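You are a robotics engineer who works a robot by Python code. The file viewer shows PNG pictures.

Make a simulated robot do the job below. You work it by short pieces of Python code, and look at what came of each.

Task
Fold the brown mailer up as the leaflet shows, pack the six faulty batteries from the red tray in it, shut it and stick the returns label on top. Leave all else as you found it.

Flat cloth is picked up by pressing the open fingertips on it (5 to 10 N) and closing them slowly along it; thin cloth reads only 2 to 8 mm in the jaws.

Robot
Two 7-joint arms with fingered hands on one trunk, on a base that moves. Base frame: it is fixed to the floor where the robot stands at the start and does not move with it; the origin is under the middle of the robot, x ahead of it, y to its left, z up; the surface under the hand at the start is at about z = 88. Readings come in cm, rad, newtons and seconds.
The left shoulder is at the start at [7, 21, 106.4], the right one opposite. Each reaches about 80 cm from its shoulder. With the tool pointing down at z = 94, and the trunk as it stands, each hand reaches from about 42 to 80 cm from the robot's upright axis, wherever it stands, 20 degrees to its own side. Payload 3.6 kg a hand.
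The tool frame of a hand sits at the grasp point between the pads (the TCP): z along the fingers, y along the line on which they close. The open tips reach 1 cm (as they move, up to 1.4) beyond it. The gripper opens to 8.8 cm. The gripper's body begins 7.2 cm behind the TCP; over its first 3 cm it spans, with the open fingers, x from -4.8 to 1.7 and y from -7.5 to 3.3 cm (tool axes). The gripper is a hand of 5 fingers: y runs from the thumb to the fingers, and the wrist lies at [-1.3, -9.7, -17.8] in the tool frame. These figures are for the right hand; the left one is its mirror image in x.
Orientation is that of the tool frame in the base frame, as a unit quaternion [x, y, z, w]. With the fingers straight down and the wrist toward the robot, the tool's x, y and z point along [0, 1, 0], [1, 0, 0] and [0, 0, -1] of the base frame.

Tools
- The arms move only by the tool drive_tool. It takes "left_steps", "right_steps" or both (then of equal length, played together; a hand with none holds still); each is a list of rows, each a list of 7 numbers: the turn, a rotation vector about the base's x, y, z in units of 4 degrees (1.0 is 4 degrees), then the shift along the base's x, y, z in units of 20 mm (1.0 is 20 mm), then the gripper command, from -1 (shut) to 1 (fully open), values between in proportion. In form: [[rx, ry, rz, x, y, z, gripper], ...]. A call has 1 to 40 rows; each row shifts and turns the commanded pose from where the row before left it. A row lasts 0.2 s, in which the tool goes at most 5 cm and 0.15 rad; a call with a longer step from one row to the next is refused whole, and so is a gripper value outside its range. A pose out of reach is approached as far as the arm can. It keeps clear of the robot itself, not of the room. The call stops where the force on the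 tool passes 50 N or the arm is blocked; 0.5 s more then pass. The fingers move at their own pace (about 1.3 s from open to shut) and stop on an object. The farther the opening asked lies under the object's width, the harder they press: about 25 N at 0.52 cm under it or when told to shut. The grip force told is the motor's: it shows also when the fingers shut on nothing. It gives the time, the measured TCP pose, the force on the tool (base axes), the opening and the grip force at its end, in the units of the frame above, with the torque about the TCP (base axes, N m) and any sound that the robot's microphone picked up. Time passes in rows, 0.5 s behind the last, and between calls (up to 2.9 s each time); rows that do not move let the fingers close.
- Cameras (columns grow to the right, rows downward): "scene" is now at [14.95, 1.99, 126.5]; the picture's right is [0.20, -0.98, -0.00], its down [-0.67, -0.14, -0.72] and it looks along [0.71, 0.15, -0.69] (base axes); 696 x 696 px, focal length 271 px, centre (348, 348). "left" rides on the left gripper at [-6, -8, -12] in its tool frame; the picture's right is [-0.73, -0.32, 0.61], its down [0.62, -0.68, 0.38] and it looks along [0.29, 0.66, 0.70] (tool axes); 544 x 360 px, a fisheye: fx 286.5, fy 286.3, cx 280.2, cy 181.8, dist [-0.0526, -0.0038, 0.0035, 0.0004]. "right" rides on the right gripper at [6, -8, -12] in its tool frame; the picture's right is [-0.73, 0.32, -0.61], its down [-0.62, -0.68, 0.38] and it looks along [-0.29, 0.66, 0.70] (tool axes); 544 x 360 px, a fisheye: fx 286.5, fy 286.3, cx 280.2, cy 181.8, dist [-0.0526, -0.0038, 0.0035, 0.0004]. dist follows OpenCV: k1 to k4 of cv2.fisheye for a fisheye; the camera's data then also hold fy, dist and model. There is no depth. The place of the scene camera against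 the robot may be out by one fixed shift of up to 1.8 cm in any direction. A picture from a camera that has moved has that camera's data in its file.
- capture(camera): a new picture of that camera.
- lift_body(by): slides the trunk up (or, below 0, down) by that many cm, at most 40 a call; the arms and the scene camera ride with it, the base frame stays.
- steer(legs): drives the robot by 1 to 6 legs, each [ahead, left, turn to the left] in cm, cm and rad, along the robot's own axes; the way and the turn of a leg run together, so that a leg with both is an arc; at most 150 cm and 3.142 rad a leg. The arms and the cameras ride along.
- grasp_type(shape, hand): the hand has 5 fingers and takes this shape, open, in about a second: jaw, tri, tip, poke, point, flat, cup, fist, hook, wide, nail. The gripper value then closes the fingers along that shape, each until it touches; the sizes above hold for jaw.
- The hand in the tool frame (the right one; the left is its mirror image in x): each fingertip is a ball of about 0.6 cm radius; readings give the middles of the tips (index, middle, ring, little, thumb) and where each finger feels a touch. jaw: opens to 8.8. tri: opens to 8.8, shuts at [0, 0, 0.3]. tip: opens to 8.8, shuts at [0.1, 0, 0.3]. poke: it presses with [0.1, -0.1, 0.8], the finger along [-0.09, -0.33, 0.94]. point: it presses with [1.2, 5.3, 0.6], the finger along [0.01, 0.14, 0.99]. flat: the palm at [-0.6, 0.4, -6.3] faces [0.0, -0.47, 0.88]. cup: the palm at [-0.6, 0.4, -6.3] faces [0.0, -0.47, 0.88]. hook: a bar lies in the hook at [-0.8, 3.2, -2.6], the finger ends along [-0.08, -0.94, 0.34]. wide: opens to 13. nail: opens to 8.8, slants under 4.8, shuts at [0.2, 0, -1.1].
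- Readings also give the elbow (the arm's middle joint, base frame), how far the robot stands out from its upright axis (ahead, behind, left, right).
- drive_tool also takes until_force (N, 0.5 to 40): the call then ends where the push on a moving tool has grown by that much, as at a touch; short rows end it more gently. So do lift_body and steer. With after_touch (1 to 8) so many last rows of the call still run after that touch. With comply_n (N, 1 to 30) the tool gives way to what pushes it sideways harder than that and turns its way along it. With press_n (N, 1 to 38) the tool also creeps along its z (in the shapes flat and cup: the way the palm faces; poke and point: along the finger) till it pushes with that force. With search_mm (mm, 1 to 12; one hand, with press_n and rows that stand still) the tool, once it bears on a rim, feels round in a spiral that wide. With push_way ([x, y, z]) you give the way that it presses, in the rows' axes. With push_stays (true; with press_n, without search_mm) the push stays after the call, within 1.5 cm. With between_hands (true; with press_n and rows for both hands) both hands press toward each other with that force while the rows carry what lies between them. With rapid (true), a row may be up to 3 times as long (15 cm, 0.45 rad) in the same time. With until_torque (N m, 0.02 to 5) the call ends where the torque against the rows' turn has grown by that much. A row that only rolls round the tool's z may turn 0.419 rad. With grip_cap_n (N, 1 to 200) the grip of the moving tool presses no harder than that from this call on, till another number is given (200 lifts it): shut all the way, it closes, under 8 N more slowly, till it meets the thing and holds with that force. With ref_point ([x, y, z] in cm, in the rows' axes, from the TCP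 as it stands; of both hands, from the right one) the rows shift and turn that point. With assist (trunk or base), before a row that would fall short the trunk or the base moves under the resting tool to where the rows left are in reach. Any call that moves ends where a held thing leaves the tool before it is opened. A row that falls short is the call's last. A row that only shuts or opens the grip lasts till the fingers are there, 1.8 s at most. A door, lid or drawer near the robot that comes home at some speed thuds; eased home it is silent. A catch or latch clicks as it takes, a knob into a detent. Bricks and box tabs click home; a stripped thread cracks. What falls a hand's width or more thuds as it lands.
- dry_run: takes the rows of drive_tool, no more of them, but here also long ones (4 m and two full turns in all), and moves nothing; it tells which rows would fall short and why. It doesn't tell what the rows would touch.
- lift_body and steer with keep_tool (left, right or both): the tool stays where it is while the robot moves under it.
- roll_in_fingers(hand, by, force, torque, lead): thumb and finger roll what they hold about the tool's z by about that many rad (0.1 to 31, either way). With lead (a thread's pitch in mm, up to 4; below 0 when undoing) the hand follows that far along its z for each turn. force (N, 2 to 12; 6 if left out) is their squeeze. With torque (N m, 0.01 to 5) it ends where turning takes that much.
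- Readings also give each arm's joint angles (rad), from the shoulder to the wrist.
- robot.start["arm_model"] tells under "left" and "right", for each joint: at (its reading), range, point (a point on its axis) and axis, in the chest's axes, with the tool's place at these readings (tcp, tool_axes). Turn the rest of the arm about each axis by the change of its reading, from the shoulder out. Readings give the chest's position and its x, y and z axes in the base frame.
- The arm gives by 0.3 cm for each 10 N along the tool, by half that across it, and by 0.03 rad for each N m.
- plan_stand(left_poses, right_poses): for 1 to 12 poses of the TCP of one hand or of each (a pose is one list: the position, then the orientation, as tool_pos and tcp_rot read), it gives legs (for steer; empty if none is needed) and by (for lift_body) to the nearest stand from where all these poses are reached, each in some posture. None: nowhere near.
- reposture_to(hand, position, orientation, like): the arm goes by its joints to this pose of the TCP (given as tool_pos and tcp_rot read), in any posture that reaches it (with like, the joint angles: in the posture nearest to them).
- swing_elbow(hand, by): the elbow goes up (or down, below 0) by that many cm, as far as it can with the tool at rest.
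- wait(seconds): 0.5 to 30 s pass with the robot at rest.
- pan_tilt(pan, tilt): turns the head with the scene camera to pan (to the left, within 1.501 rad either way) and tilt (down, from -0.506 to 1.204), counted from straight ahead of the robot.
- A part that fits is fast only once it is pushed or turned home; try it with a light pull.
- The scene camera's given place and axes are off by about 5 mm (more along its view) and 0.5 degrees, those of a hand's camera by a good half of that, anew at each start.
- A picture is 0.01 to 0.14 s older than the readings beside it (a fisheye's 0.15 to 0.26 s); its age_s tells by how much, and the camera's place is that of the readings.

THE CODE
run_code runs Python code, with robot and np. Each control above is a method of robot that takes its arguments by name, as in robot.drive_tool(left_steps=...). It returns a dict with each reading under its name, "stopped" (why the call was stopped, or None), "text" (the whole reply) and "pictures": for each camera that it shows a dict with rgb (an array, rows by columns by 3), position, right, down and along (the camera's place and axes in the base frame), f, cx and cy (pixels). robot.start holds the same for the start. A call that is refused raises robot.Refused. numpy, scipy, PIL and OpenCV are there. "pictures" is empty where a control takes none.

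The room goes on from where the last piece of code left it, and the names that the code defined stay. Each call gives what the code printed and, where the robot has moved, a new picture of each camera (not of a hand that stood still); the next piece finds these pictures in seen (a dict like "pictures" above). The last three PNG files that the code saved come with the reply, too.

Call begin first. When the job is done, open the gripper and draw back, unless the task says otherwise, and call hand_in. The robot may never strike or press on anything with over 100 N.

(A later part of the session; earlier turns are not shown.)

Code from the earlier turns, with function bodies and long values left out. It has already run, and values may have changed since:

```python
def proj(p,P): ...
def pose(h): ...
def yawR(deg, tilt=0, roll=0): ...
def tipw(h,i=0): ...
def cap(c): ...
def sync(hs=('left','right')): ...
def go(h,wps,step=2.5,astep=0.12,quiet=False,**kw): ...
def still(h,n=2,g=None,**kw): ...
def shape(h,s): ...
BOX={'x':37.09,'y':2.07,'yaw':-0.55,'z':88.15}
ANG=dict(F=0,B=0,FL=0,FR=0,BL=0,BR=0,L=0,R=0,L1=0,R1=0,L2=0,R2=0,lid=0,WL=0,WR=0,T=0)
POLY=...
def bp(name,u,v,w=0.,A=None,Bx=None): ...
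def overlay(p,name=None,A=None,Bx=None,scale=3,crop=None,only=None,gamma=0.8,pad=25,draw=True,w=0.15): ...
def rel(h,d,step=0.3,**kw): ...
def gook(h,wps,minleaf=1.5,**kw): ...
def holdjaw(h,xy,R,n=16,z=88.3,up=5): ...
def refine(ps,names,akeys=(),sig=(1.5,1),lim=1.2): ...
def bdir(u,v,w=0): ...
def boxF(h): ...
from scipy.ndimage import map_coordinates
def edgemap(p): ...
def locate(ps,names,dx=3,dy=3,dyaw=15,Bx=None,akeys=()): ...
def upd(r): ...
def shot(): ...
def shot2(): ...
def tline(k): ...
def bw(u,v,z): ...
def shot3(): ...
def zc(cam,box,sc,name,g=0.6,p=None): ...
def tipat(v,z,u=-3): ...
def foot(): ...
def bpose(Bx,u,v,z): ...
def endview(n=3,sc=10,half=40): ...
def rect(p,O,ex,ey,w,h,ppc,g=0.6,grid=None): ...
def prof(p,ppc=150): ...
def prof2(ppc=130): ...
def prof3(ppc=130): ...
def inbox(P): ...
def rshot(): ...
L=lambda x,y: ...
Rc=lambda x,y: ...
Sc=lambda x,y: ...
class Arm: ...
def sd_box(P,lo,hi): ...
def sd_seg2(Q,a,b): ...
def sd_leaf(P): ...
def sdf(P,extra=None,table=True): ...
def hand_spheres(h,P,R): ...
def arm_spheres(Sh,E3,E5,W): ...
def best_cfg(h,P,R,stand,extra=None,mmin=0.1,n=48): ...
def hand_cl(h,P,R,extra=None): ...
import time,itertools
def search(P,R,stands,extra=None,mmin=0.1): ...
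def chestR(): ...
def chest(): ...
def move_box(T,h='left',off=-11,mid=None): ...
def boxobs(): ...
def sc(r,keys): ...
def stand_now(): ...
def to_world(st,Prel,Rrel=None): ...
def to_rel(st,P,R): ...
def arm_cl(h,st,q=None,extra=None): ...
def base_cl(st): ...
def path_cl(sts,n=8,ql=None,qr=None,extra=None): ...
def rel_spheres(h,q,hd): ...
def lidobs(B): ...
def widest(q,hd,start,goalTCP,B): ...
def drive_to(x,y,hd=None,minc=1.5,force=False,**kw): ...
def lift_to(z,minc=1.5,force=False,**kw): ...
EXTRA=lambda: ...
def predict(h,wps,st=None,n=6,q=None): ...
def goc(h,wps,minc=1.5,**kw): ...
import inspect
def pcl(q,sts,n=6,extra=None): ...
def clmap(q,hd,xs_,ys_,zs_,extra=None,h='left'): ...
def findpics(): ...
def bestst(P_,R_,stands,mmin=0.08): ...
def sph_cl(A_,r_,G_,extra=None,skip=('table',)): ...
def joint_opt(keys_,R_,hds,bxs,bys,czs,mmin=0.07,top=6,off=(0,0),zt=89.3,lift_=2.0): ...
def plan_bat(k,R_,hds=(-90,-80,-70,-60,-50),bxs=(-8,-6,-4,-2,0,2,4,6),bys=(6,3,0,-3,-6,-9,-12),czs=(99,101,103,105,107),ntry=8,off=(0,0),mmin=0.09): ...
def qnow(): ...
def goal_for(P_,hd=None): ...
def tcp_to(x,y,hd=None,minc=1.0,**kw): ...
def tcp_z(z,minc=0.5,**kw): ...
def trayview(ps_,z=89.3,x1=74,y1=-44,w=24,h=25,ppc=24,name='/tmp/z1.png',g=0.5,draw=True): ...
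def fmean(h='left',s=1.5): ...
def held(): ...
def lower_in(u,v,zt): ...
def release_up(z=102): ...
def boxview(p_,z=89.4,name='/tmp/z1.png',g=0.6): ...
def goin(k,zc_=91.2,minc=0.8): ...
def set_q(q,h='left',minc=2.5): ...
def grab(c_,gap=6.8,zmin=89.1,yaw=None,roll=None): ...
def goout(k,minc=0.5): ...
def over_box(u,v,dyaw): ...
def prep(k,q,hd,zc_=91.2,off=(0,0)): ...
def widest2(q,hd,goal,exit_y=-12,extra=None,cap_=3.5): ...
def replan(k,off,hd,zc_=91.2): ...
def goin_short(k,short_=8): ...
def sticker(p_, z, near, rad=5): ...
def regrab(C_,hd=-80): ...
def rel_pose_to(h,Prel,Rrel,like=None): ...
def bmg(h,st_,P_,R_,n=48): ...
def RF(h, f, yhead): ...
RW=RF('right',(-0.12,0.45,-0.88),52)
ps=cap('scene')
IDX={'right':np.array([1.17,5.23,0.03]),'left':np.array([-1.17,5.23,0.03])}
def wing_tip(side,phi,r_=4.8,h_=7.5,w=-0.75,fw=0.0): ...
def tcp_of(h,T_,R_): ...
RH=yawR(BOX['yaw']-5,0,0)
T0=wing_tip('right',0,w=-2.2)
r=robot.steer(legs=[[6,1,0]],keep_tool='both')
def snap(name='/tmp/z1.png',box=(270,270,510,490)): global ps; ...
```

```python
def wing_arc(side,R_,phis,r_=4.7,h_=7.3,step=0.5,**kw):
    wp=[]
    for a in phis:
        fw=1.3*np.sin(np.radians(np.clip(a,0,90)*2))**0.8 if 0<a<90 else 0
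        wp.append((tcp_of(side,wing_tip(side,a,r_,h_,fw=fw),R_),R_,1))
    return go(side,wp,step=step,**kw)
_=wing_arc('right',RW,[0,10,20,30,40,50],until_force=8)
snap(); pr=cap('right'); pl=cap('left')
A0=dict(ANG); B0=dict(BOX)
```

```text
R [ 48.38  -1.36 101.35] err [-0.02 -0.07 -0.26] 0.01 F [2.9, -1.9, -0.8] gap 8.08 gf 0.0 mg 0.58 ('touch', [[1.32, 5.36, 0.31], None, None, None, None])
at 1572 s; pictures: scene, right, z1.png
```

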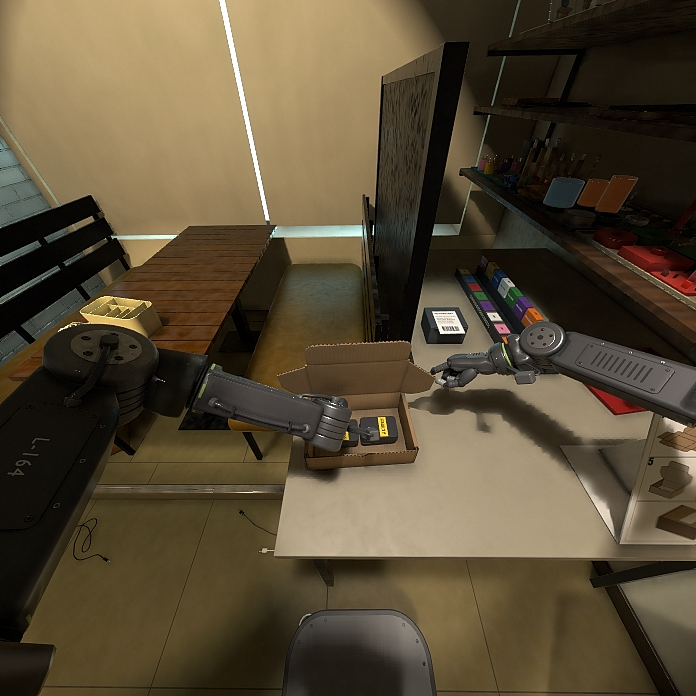

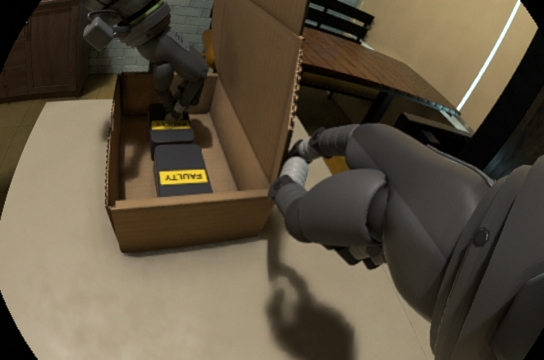

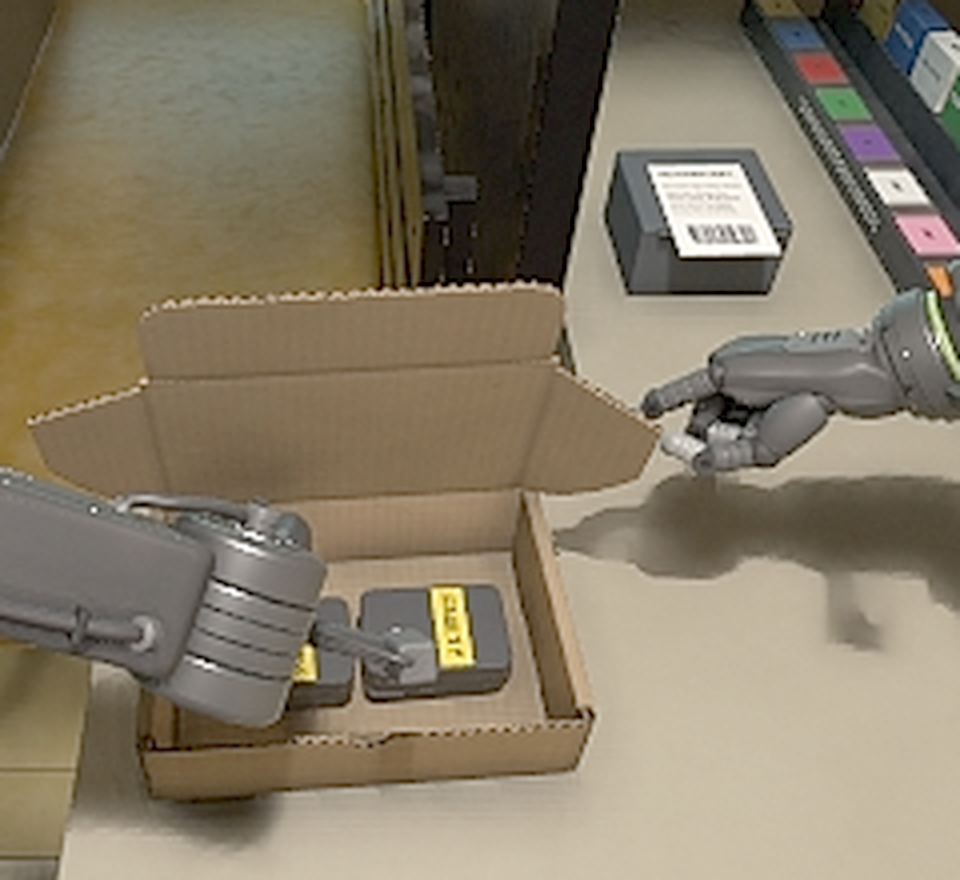

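```python
def edge_score(ps_,names,A_):
    return None
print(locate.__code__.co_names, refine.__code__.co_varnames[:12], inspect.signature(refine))
def fit_angles(ps_,keys,ranges,names):
    # grid search of panel angles on the edge maps
    Es=[edgemap(p_) for p_ in ps_]
    best=[]
    for vals in itertools.product(*ranges):
        A_=dict(ANG); A_.update(dict(zip(keys,vals))); sc_=0
        for nm in names:
            Pl=np.array(POLY[nm],float); pts_=np.vstack([np.linspace(a,b,max(3,int(np.linalg.norm(b-a)*1.5))) for a,b in zip(Pl,np.roll(Pl,-1,0))])
            o_=bp(nm,0,0,0,A_); eu=bp(nm,1,0,0,A_)-o_; ev=bp(nm,0,1,0,A_)-o_
            W3=o_+pts_[:,:1]*eu+pts_[:,1:]*ev
            for p_,E_ in zip(ps_,Es):
                uv_=np.array(proj(p_,W3)); uv_=uv_ if uv_.shape[-1]==2 else uv_.T
                sc_+=map_coordinates(E_,[uv_[:,1],uv_[:,0]],order=1,cval=0).sum()
        best.append((float(sc_),vals))
    best.sort(reverse=True); return best[:3]
E_=edgemap(ps); print(type(E_),np.shape(E_))
try:
    print(fit_angles([ps,pr],['B','lid'],[(85,87,89,91),range(0,45,2)],['lid','T','WL']))
except Exception as e: print('err',e)
```

```text
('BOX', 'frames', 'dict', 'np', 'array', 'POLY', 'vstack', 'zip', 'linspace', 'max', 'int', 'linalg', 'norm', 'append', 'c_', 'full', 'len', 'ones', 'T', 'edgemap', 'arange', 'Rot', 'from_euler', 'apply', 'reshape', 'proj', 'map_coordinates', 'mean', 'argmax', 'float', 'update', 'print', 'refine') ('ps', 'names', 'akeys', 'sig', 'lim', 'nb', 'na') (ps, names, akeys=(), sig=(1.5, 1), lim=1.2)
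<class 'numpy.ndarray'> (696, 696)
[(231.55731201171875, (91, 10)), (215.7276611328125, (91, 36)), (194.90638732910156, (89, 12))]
at 1572 s; pictures: none, as the robot has not moved
```

```python
print(fit_angles([ps,pr,pl],['B','lid'],[(88,90,92,94),range(2,24,1)],['lid','T','WL']))
ANG.update(B=91,lid=11)
print(fit_angles([ps,pr],['WR'],[range(0,70,2)],['WR']))
ANG.update(WR=28)
overlay(ps,'/tmp/z1.png',scale=5); overlay(pr,'/tmp/z2.png',scale=2)
def tip_in(nm,T_):
    o_=bp(nm,0,0,0); M_=np.c_[bp(nm,1,0,0)-o_,bp(nm,0,1,0)-o_,bp(nm,0,0,1)-o_]; return np.round(np.linalg.solve(M_,T_-o_),2)
print(tip_in('WR',tipw('right',0)),tip_in('lid',tipw('right',0)))
```

```text
[(262.71728515625, (92, 8)), (261.047607421875, (92, 9)), (243.81504821777344, (90, 11))]
[(59.78403854370117, (28,)), (51.01662063598633, (26,)), (47.91520309448242, (30,))]
/tmp/z1.png crop (251, 317, 460, 494) scale 5
/tmp/z2.png crop (0, 0, 544, 360) scale 2
[ 22.27 -14.9   -0.29] [ 22.27 -14.55   1.69]
at 1572 s; pictures: z1.png, z2.png
```

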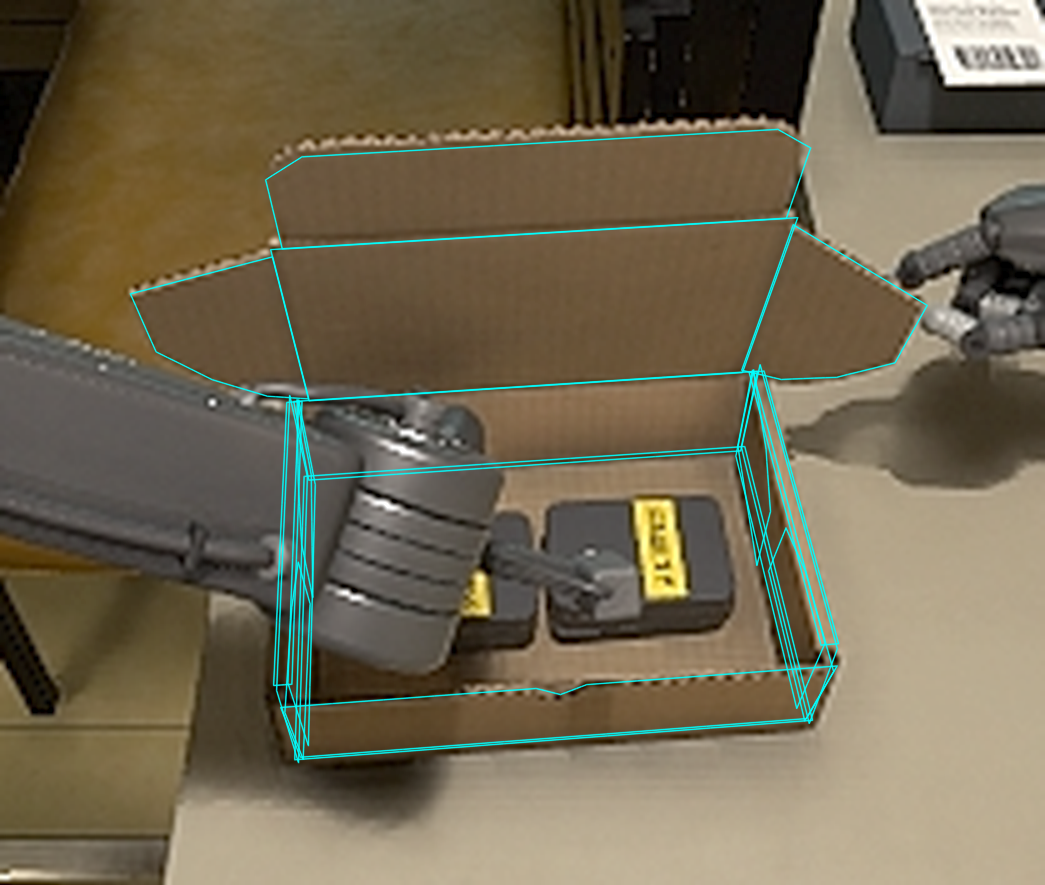

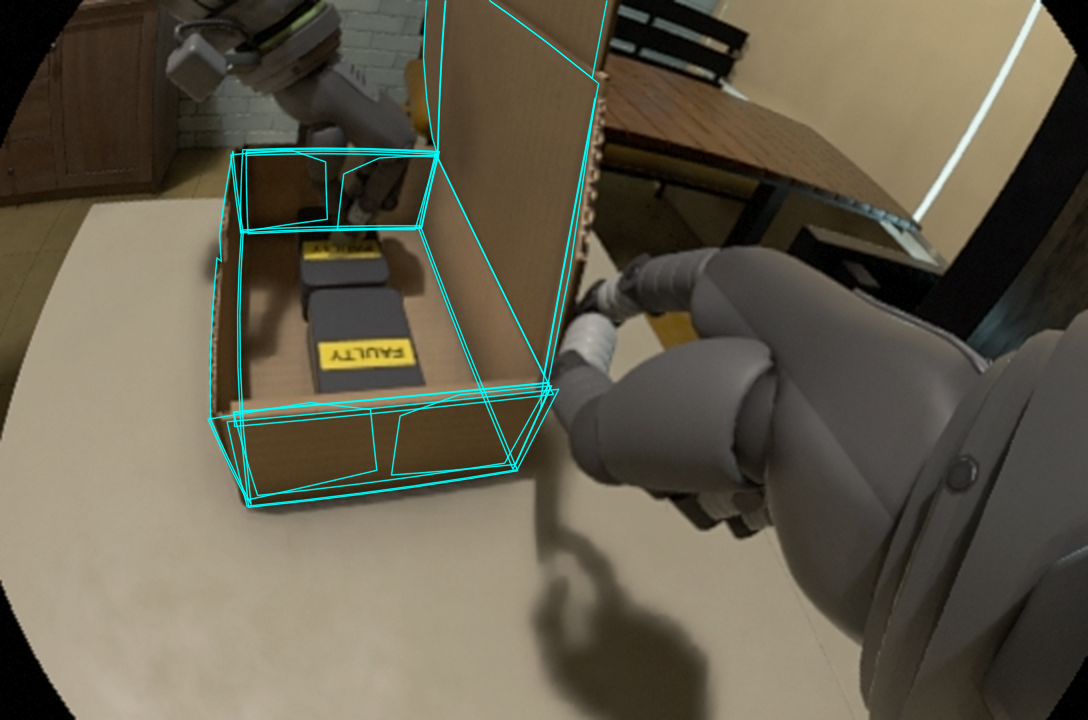

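```python
def wing_tip2(side,phi,defl,r_=4.3,h_=7.6,w=-0.6,lid0=85.3):
    nm='WR' if side=='right' else 'WL'; sg=-1 if side=='right' else 1
    A_=dict(ANG); Bn=min(91,87+defl*0.5); A_.update({nm:phi,'B':Bn,'lid':lid0+defl-Bn})
    return bp(nm,14.475+h_,sg*(10.77+r_),w,A_)
sched=lambda a: float(np.interp(a,[0,28,60,90,120],[0,17,11,4,0]))
print(tipw('right',0),[np.round(wing_tip2('right',a,sched(a)),1) for a in (28,40,60,85,120)])
_=go('right',[(tcp_of('right',wing_tip2('right',a,sched(a)),RW),RW,1) for a in (38,50,62,74,85)],step=0.4,until_force=6)
snap(); pr=cap('right'); pl=cap('left')
print(fit_angles([ps,pr,pl],['B','lid'],[(86,88,90,92),range(-6,24,1)],['lid','T','WL']))
```

```text
[ 50.69   3.26 102.47] [array([ 50.9,   3. , 102.3]), array([ 50.4,   3.3, 102.3]), array([ 49.7,   4.3, 102.4]), array([ 49.7,   6. , 102.8]), array([ 50.7,   8.7, 103.1])]
  R [ 47.45   1.11 101.57] err [ 0.03 -0.17 -0.08] 0.00 F [0.7, -1.9, -0.2] gap 8.08 gf 0.0 mg 0.63 ('touch', [[1.57, 5.77, 0.43], None, None, None, None])
[(210.93714904785156, (92, 1)), (203.10531616210938, (92, 2)), (190.12220764160156, (90, 4))]
at 1575 s; pictures: scene, right, z1.png
```

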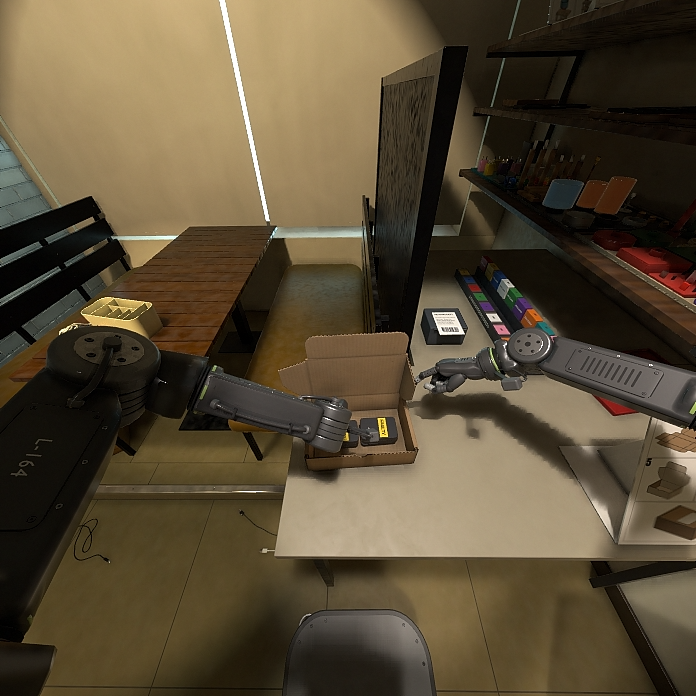

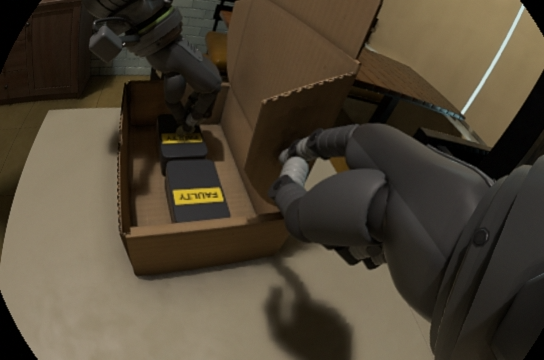

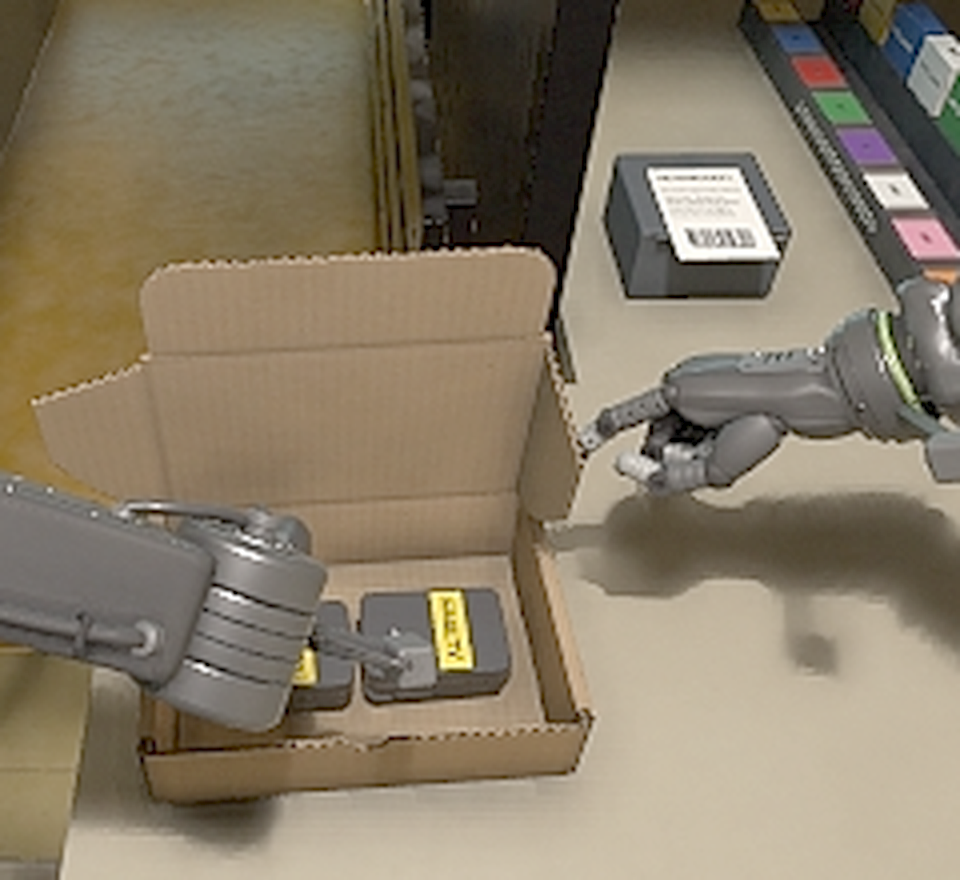

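```python
_=go('right',[(tcp_of('right',wing_tip2('right',a,sched(a)+3),RW),RW,1) for a in (95,104,112)],step=0.4,until_force=6)
def measure(keys=('WR',),lo=40,hi=135,cams=('scene','left','right'),lidr=range(-8,24,1)):
    global ps,pl,pr
    ps=cap('scene'); pl=cap('left'); pr=cap('right'); P3=[dict(scene=ps,left=pl,right=pr)[c] for c in cams]
    f_=fit_angles(P3,['B','lid'],[(84,86,88,90,92),lidr],['lid','T'] if ANG['T']==0 else ['lid']); ANG.update(B=f_[0][1][0],lid=f_[0][1][1]); print('lid',f_[0])
    for k in keys:
        f_=fit_angles(P3,[k],[range(lo,hi,1)],[k]); ANG[k]=f_[0][1][0]; print(k,f_)
measure()
overlay(pl,'/tmp/z2.png',scale=2)
T_=tipw('right',0)
_=go('right',[(tcp_of('right',T_+bdir(0,-4.5,0),RW),RW,1)],step=0.5)
still('right',5,1)
measure(); overlay(ps,'/tmp/z1.png',scale=5)
```

```text
R [ 47.58   3.33 101.62] err [ 0.06  0.01 -0.11] 0.00 F [0.4, -3.1, 0.2] gap 8.08 gf 0.0 mg 0.67 ('touch', [[1.49, 5.58, 0.48], None, None, None, None])
lid (158.44876098632812, (92, 1))
WR [(64.54059600830078, (113,)), (64.02909851074219, (114,)), (63.55997085571289, (112,))]
/tmp/z2.png crop (0, 0, 544, 360) scale 2
  R [ 47.74  -1.22 101.62] err [-0.09 -0.03 -0.06] 0.00 F [-0.5, -0.1, -0.6] gap 8.08 gf 0.1 mg 0.58 
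  R [ 47.75  -1.21 101.62] err [-0.08 -0.02 -0.06] 0.00 F [-0.1, -0.8, 0.4] gap 8.08 gf 0.1 mg 0.58 
lid (149.59002685546875, (92, -3))
WR [(75.85969543457031, (76,)), (74.4398193359375, (77,)), (73.11701202392578, (75,))]
/tmp/z1.png crop (253, 301, 443, 494) scale 5
at 1580 s; pictures: scene, right, z2.png, z1.png
```

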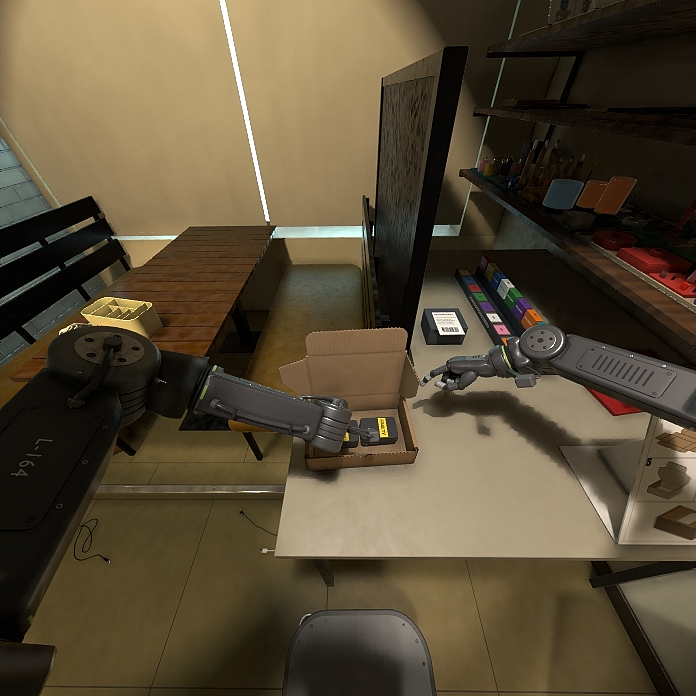

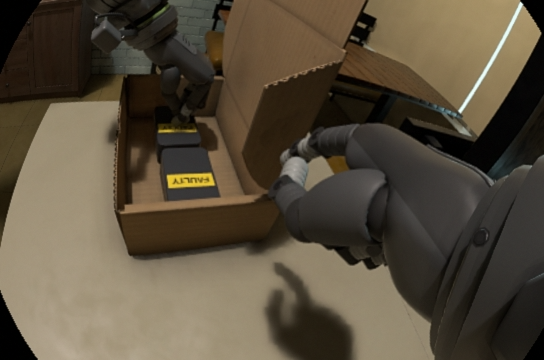

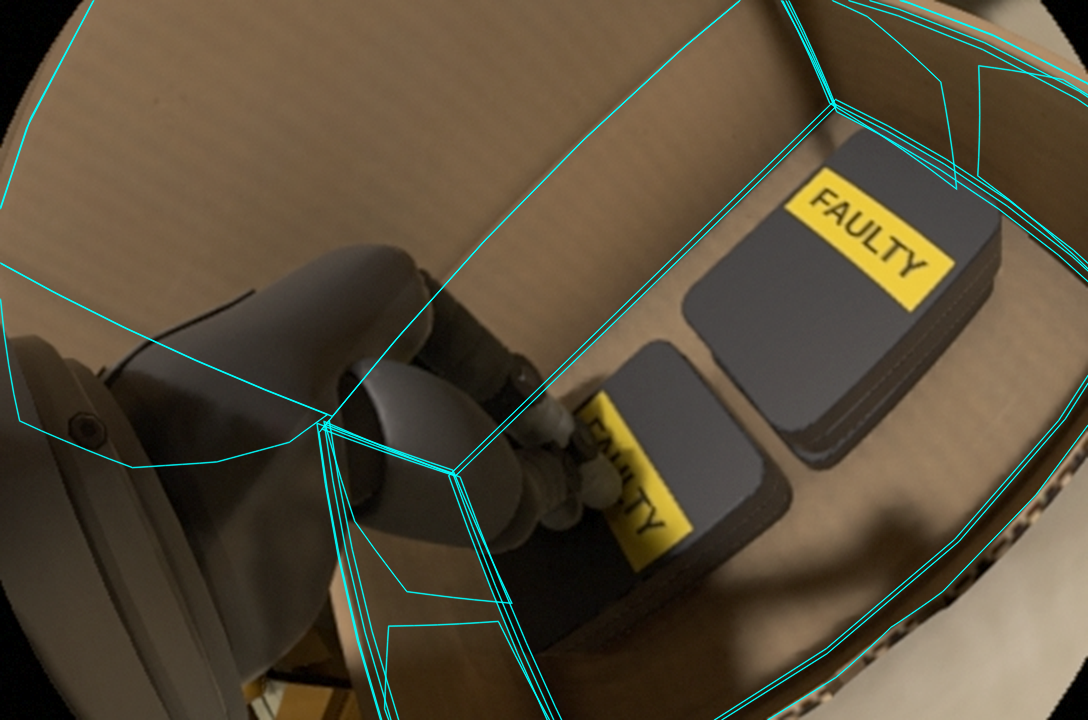

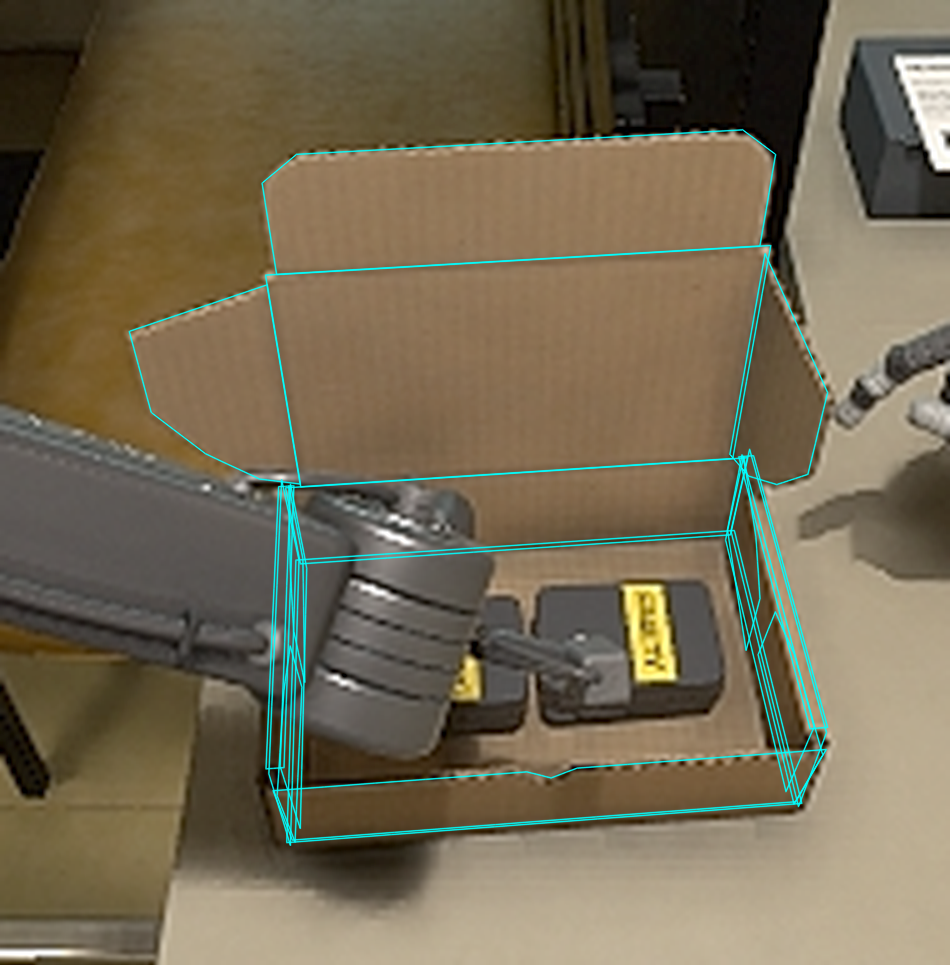

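```python
_=go('right',[(tcp_of('right',T_,RW),RW,1)],step=0.5,until_force=6)
print(fmean('right',2)); robot.wait(seconds=16); print(fmean('right',2))
_=go('right',[(tcp_of('right',T_+bdir(0,-4.5,0),RW),RW,1)],step=0.5)
still('right',5,1)
measure(cams=('scene','right'))
robot.wait(seconds=20); measure(cams=('scene','right'))
```

```text
R [ 47.41   3.34 101.61] err [-0.13  0.04 -0.07] 0.00 F [0.1, -2.2, -0.8] gap 0.0 gf 0.0 mg 0.66 ('touch', [[1.58, 5.67, 0.42], None, None, None, None])
(array([ 0.7, -1.5, -0.3]), array([-0.01, -0.03, -0.05]))
(array([ 0.9, -1.1, -0.5]), array([ 0.04,  0.02, -0.05]))
  R [ 47.67  -1.12 101.71] err [-0.16  0.07  0.03] 0.00 F [-0.4, 0.0, 0.3] gap 0.0 gf 0.1 mg 0.59 
  R [ 47.65  -1.13 101.7 ] err [-0.18  0.06  0.02] 0.00 F [0.0, -0.6, 0.2] gap 0.0 gf 0.0 mg 0.59 
lid (143.26223754882812, (92, -3))
WR [(71.12911987304688, (89,)), (70.40018463134766, (90,)), (69.05325317382812, (88,))]
lid (143.54391479492188, (92, -3))
WR [(70.51202392578125, (89,)), (69.73636627197266, (90,)), (68.45076751708984, (88,))]
at 1626 s; pictures: scene, right
```

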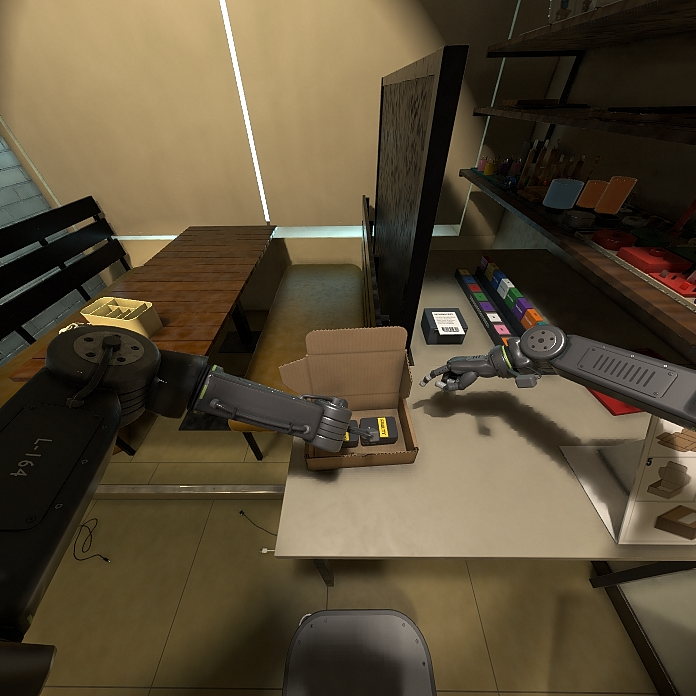

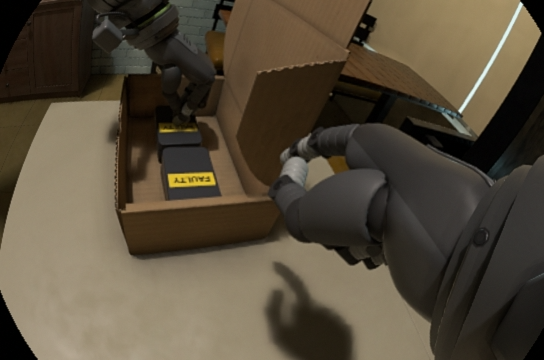

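```python
rel('left',(0,0,2),1)
P_,R_=pose('left'); _=go('left',[(P_+[-3,0,13],R_,-1),(bw(-4,22,109),yawR(-15,5,-8),-1)],step=2)
P_,R_=pose('right'); _=go('right',[(P_+[-3,-5,6],R_,1)],step=2)
shape('right','jaw'); still('right',6,-1,grip_cap_n=25)
shape('left','point')
RHr=yawR(BOX['yaw']+5,0,0)
_=gook('right',[(bw(-5,-16,108),yawR(25,0,8),-1),(bw(-4,-4,104),RHr,-1),(bw(0,-3.6,101),RHr,-1)],step=2)
holdjaw('right',bw(0,-3.6,0)[:2],RHr,n=14,z=91.9,up=3)
RWl=RF('left',(-0.12,-0.45,-0.88),-52)
T0=wing_tip('left',0,w=-2.2)
print(predict('left',[(tcp_of('left',T0+[1,6,3],RWl),RWl,1),(tcp_of('left',T0,RWl),RWl,1)]+[(tcp_of('left',wing_tip('left',a),RWl),RWl,1) for a in (30,60,90,120)]))
```

```text
L [45.36 21.97 93.97] err [-0.12  0.04 -0.63] 0.00 F [-0.2, 0.1, 0.0] gap 0.0 gf 24.3 mg 0.29 
  L [ 40.28  39.32 108.44] err [-0.09  0.09 -0.56] 0.00 F [-0.4, -1.1, -0.7] gap 0.0 gf 24.7 mg 0.16 
  R [ 44.53  -6.04 107.72] err [-0.15  0.01  0.09] 0.00 F [0.0, -0.3, 0.0] gap 0.0 gf 0.2 mg 0.46 
  R [ 44.48  -6.06 107.52] err [-0.2  -0.01 -0.11] 0.00 F [-0.7, -0.2, 0.5] gap 0.01 gf 25.3 mg 0.46 
  R [ 45.79  14.04 100.83] err [-0.19  0.1  -0.17] 0.00 F [0.3, 0.0, 0.7] gap 0.01 gf 25.3 mg 0.25 
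  R [45.83 13.96 92.92] err [0. 0. 0.] 0.00 F [0.1, -0.1, 13.5] gap 0.01 gf 24.8 mg 0.33 
[((5.3, 'wing'), 0.3, [22.0, 63.0, 127.0]), ((0.2, 'wing'), 0.37, [23.0, 62.0, 127.0]), ((-0.0, 'wing'), 0.38, [21.0, 64.0, 128.0]), ((0.5, 'wing'), 0.4, [21.0, 64.0, 129.0]), ((0.9, 'wing'), 0.42, [22.0, 64.0, 130.0]), ((1.0, 'wing'), 0.43, [23.0, 62.0, 130.0])]
at 1651 s; pictures: scene, right, left
```

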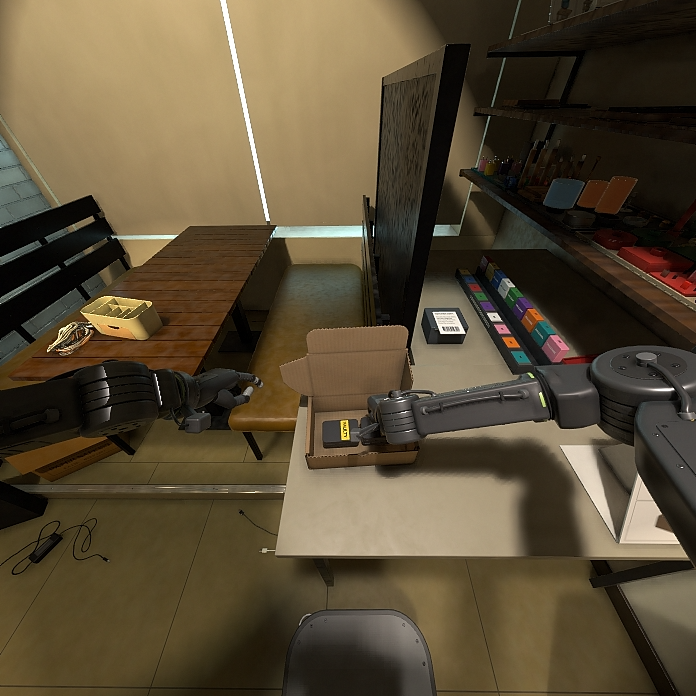

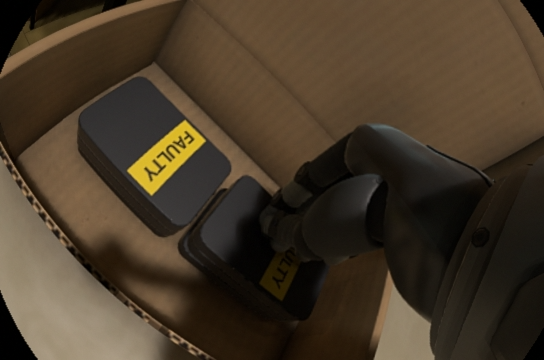

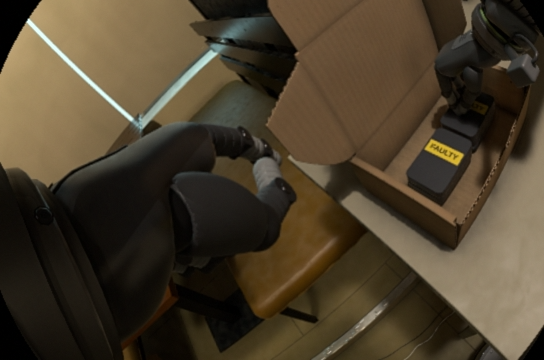

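```python
_=goc('left',[(tcp_of('left',T0+[1,6,3],RWl),RWl,1),(tcp_of('left',T0,RWl),RWl,1)],minc=-3,step=1.5,until_force=5)
pl=cap('left'); overlay(pl,'/tmp/z2.png',scale=2); print(tipw('left',0),tip_in('WL',tipw('left',0)))
_=go('left',[(tcp_of('left',wing_tip2('left',a,sched(a),r_=4.5,lid0=88),RWl),RWl,1) for a in (0,10,20,28,38,50,62,74,85)],step=0.4,until_force=8)
measure(('WL',),cams=('scene','left')); overlay(ps,'/tmp/z1.png',scale=5); print(tip_in('WL',tipw('left',0)))
```

```text
L [ 51.19  38.05 100.9 ] err [-0.22 -0.02 -0.64] 0.00 F [-0.8, -0.3, 0.5] gap 8.05 gf 0.0 mg 0.43 
   planned ((0.2, 'wing'), 0.37, [23.0, 62.0, 127.0]) now (0.4, 'wing') elbow [22.8, 62.33, 125.89]
/tmp/z2.png crop (0, 0, 544, 360) scale 2
[ 54.17  33.65 101.95] [21.27 15.55 -2.12]
  L [ 44.48  34.13 100.84] err [-0.31  0.29 -0.59] 0.00 F [0.0, 2.5, 0.3] gap 0.02 gf 0.0 mg 0.61 ('touch', [[-1.57, 5.73, 0.4], None, None, None, None])
lid (163.60511779785156, (92, 2))
WL [(57.66986846923828, (89,)), (57.56074905395508, (88,)), (55.94953918457031, (90,))]
/tmp/z1.png crop (280, 307, 443, 494) scale 5
[21.62 15.12 -1.21]
at 1666 s; pictures: scene, left, z2.png, z1.png
```

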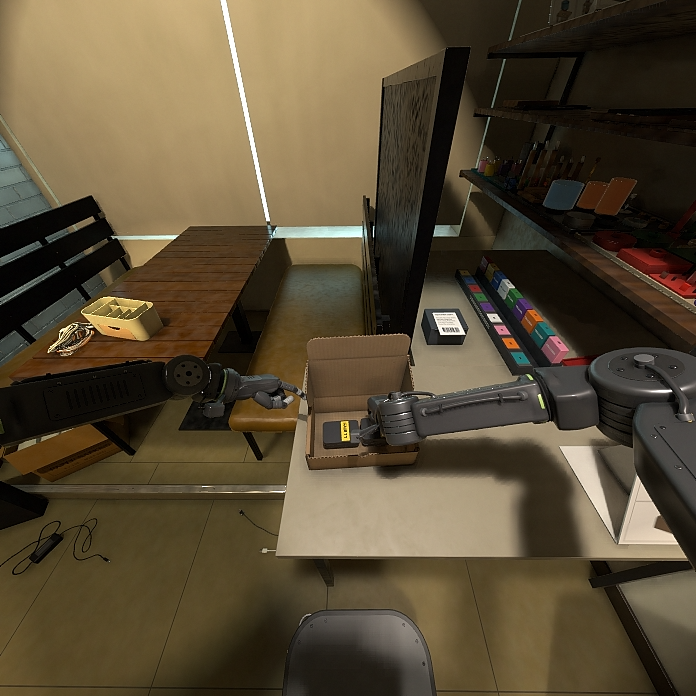

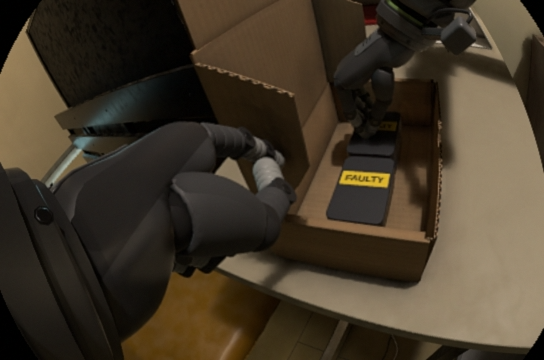

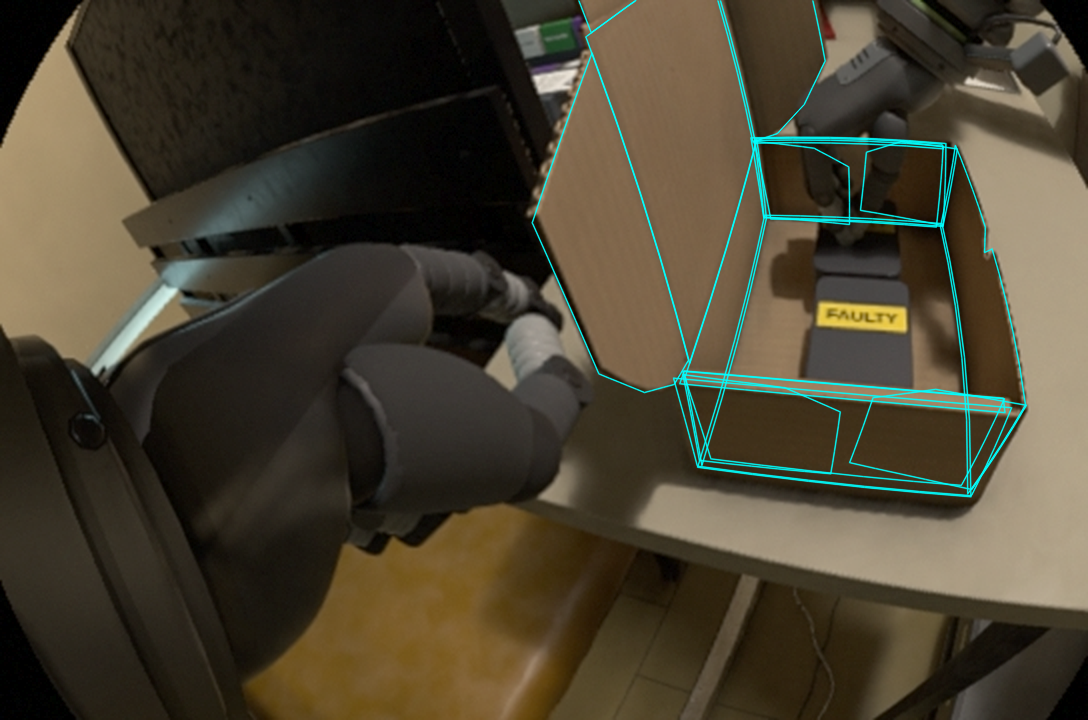

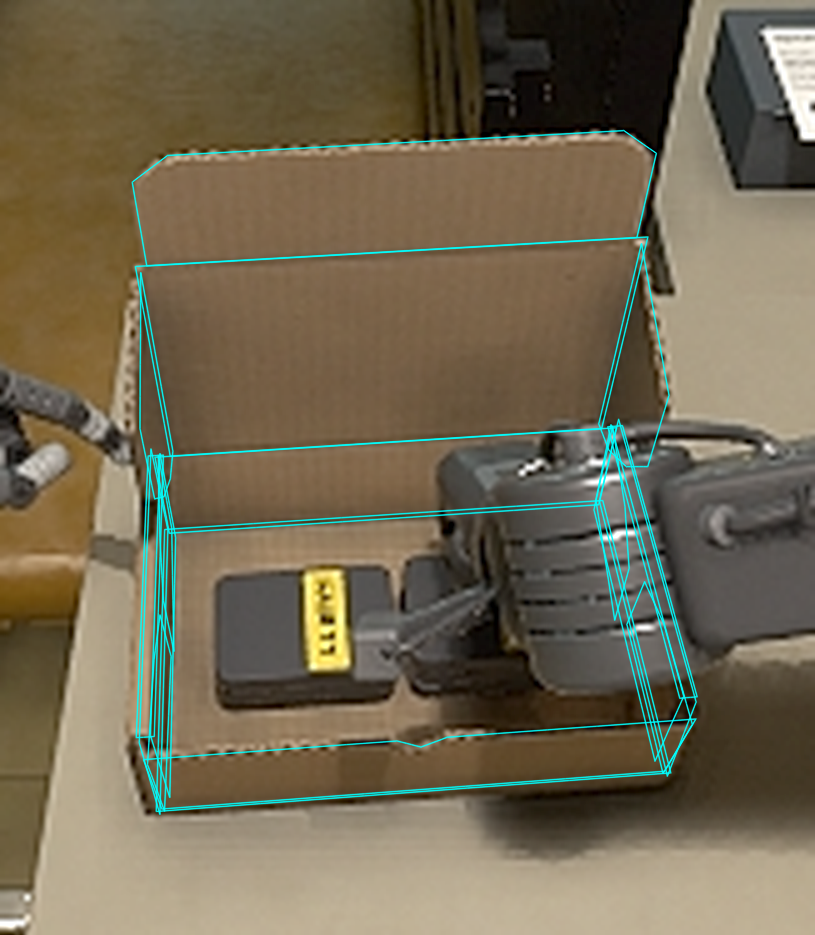

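```python
sync(['left'])
_=go('left',[(tcp_of('left',wing_tip2('left',a,sched(a)+3,r_=4.4,lid0=88),RWl),RWl,1) for a in (95,104,113)],step=0.4,until_force=6)
measure(('WL',),cams=('scene','left')); overlay(pl,'/tmp/z2.png',scale=2)
TL_=tipw('left',0); print(TL_,tip_in('WL',TL_))
robot.wait(seconds=20)
_=go('left',[(tcp_of('left',TL_+bdir(0,5,0),RWl),RWl,1)],step=0.5)
still('left',5,1)
measure(('WL','WR'),cams=('scene','left')); overlay(ps,'/tmp/z1.png',scale=5)
```

```text
L [ 45.31  31.48 101.54] err [ 0.01 -0.23  0.  ] 0.00 F [-0.3, 2.7, -0.3] gap 8.05 gf 0.0 mg 0.56 ('touch', [[-1.56, 5.58, 0.49], None, None, None, None])
lid (154.32679748535156, (92, -2))
WL [(56.876773834228516, (113,)), (56.4354362487793, (112,)), (55.774452209472656, (114,))]
/tmp/z2.png crop (0, 0, 544, 360) scale 2
[ 48.19  27.09 102.7 ] [21.98 15.12 -0.34]
  L [ 45.13  36.31 101.46] err [ 0.1  -0.17 -0.12] 0.00 F [0.2, 0.2, 0.8] gap 8.05 gf 0.1 mg 0.58 
  L [ 45.14  36.3  101.46] err [ 0.11 -0.18 -0.12] 0.00 F [-0.7, -0.7, 0.6] gap 8.05 gf 0.0 mg 0.58 
lid (144.90821838378906, (92, -4))
WL [(76.76181030273438, (93,)), (76.63191223144531, (92,)), (75.0123062133789, (94,))]
WR [(32.75157928466797, (91,)), (32.63340377807617, (90,)), (32.413848876953125, (92,))]
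/tmp/z1.png crop (281, 300, 443, 494) scale 5
at 1692 s; pictures: scene, left, z2.png, z1.png
```

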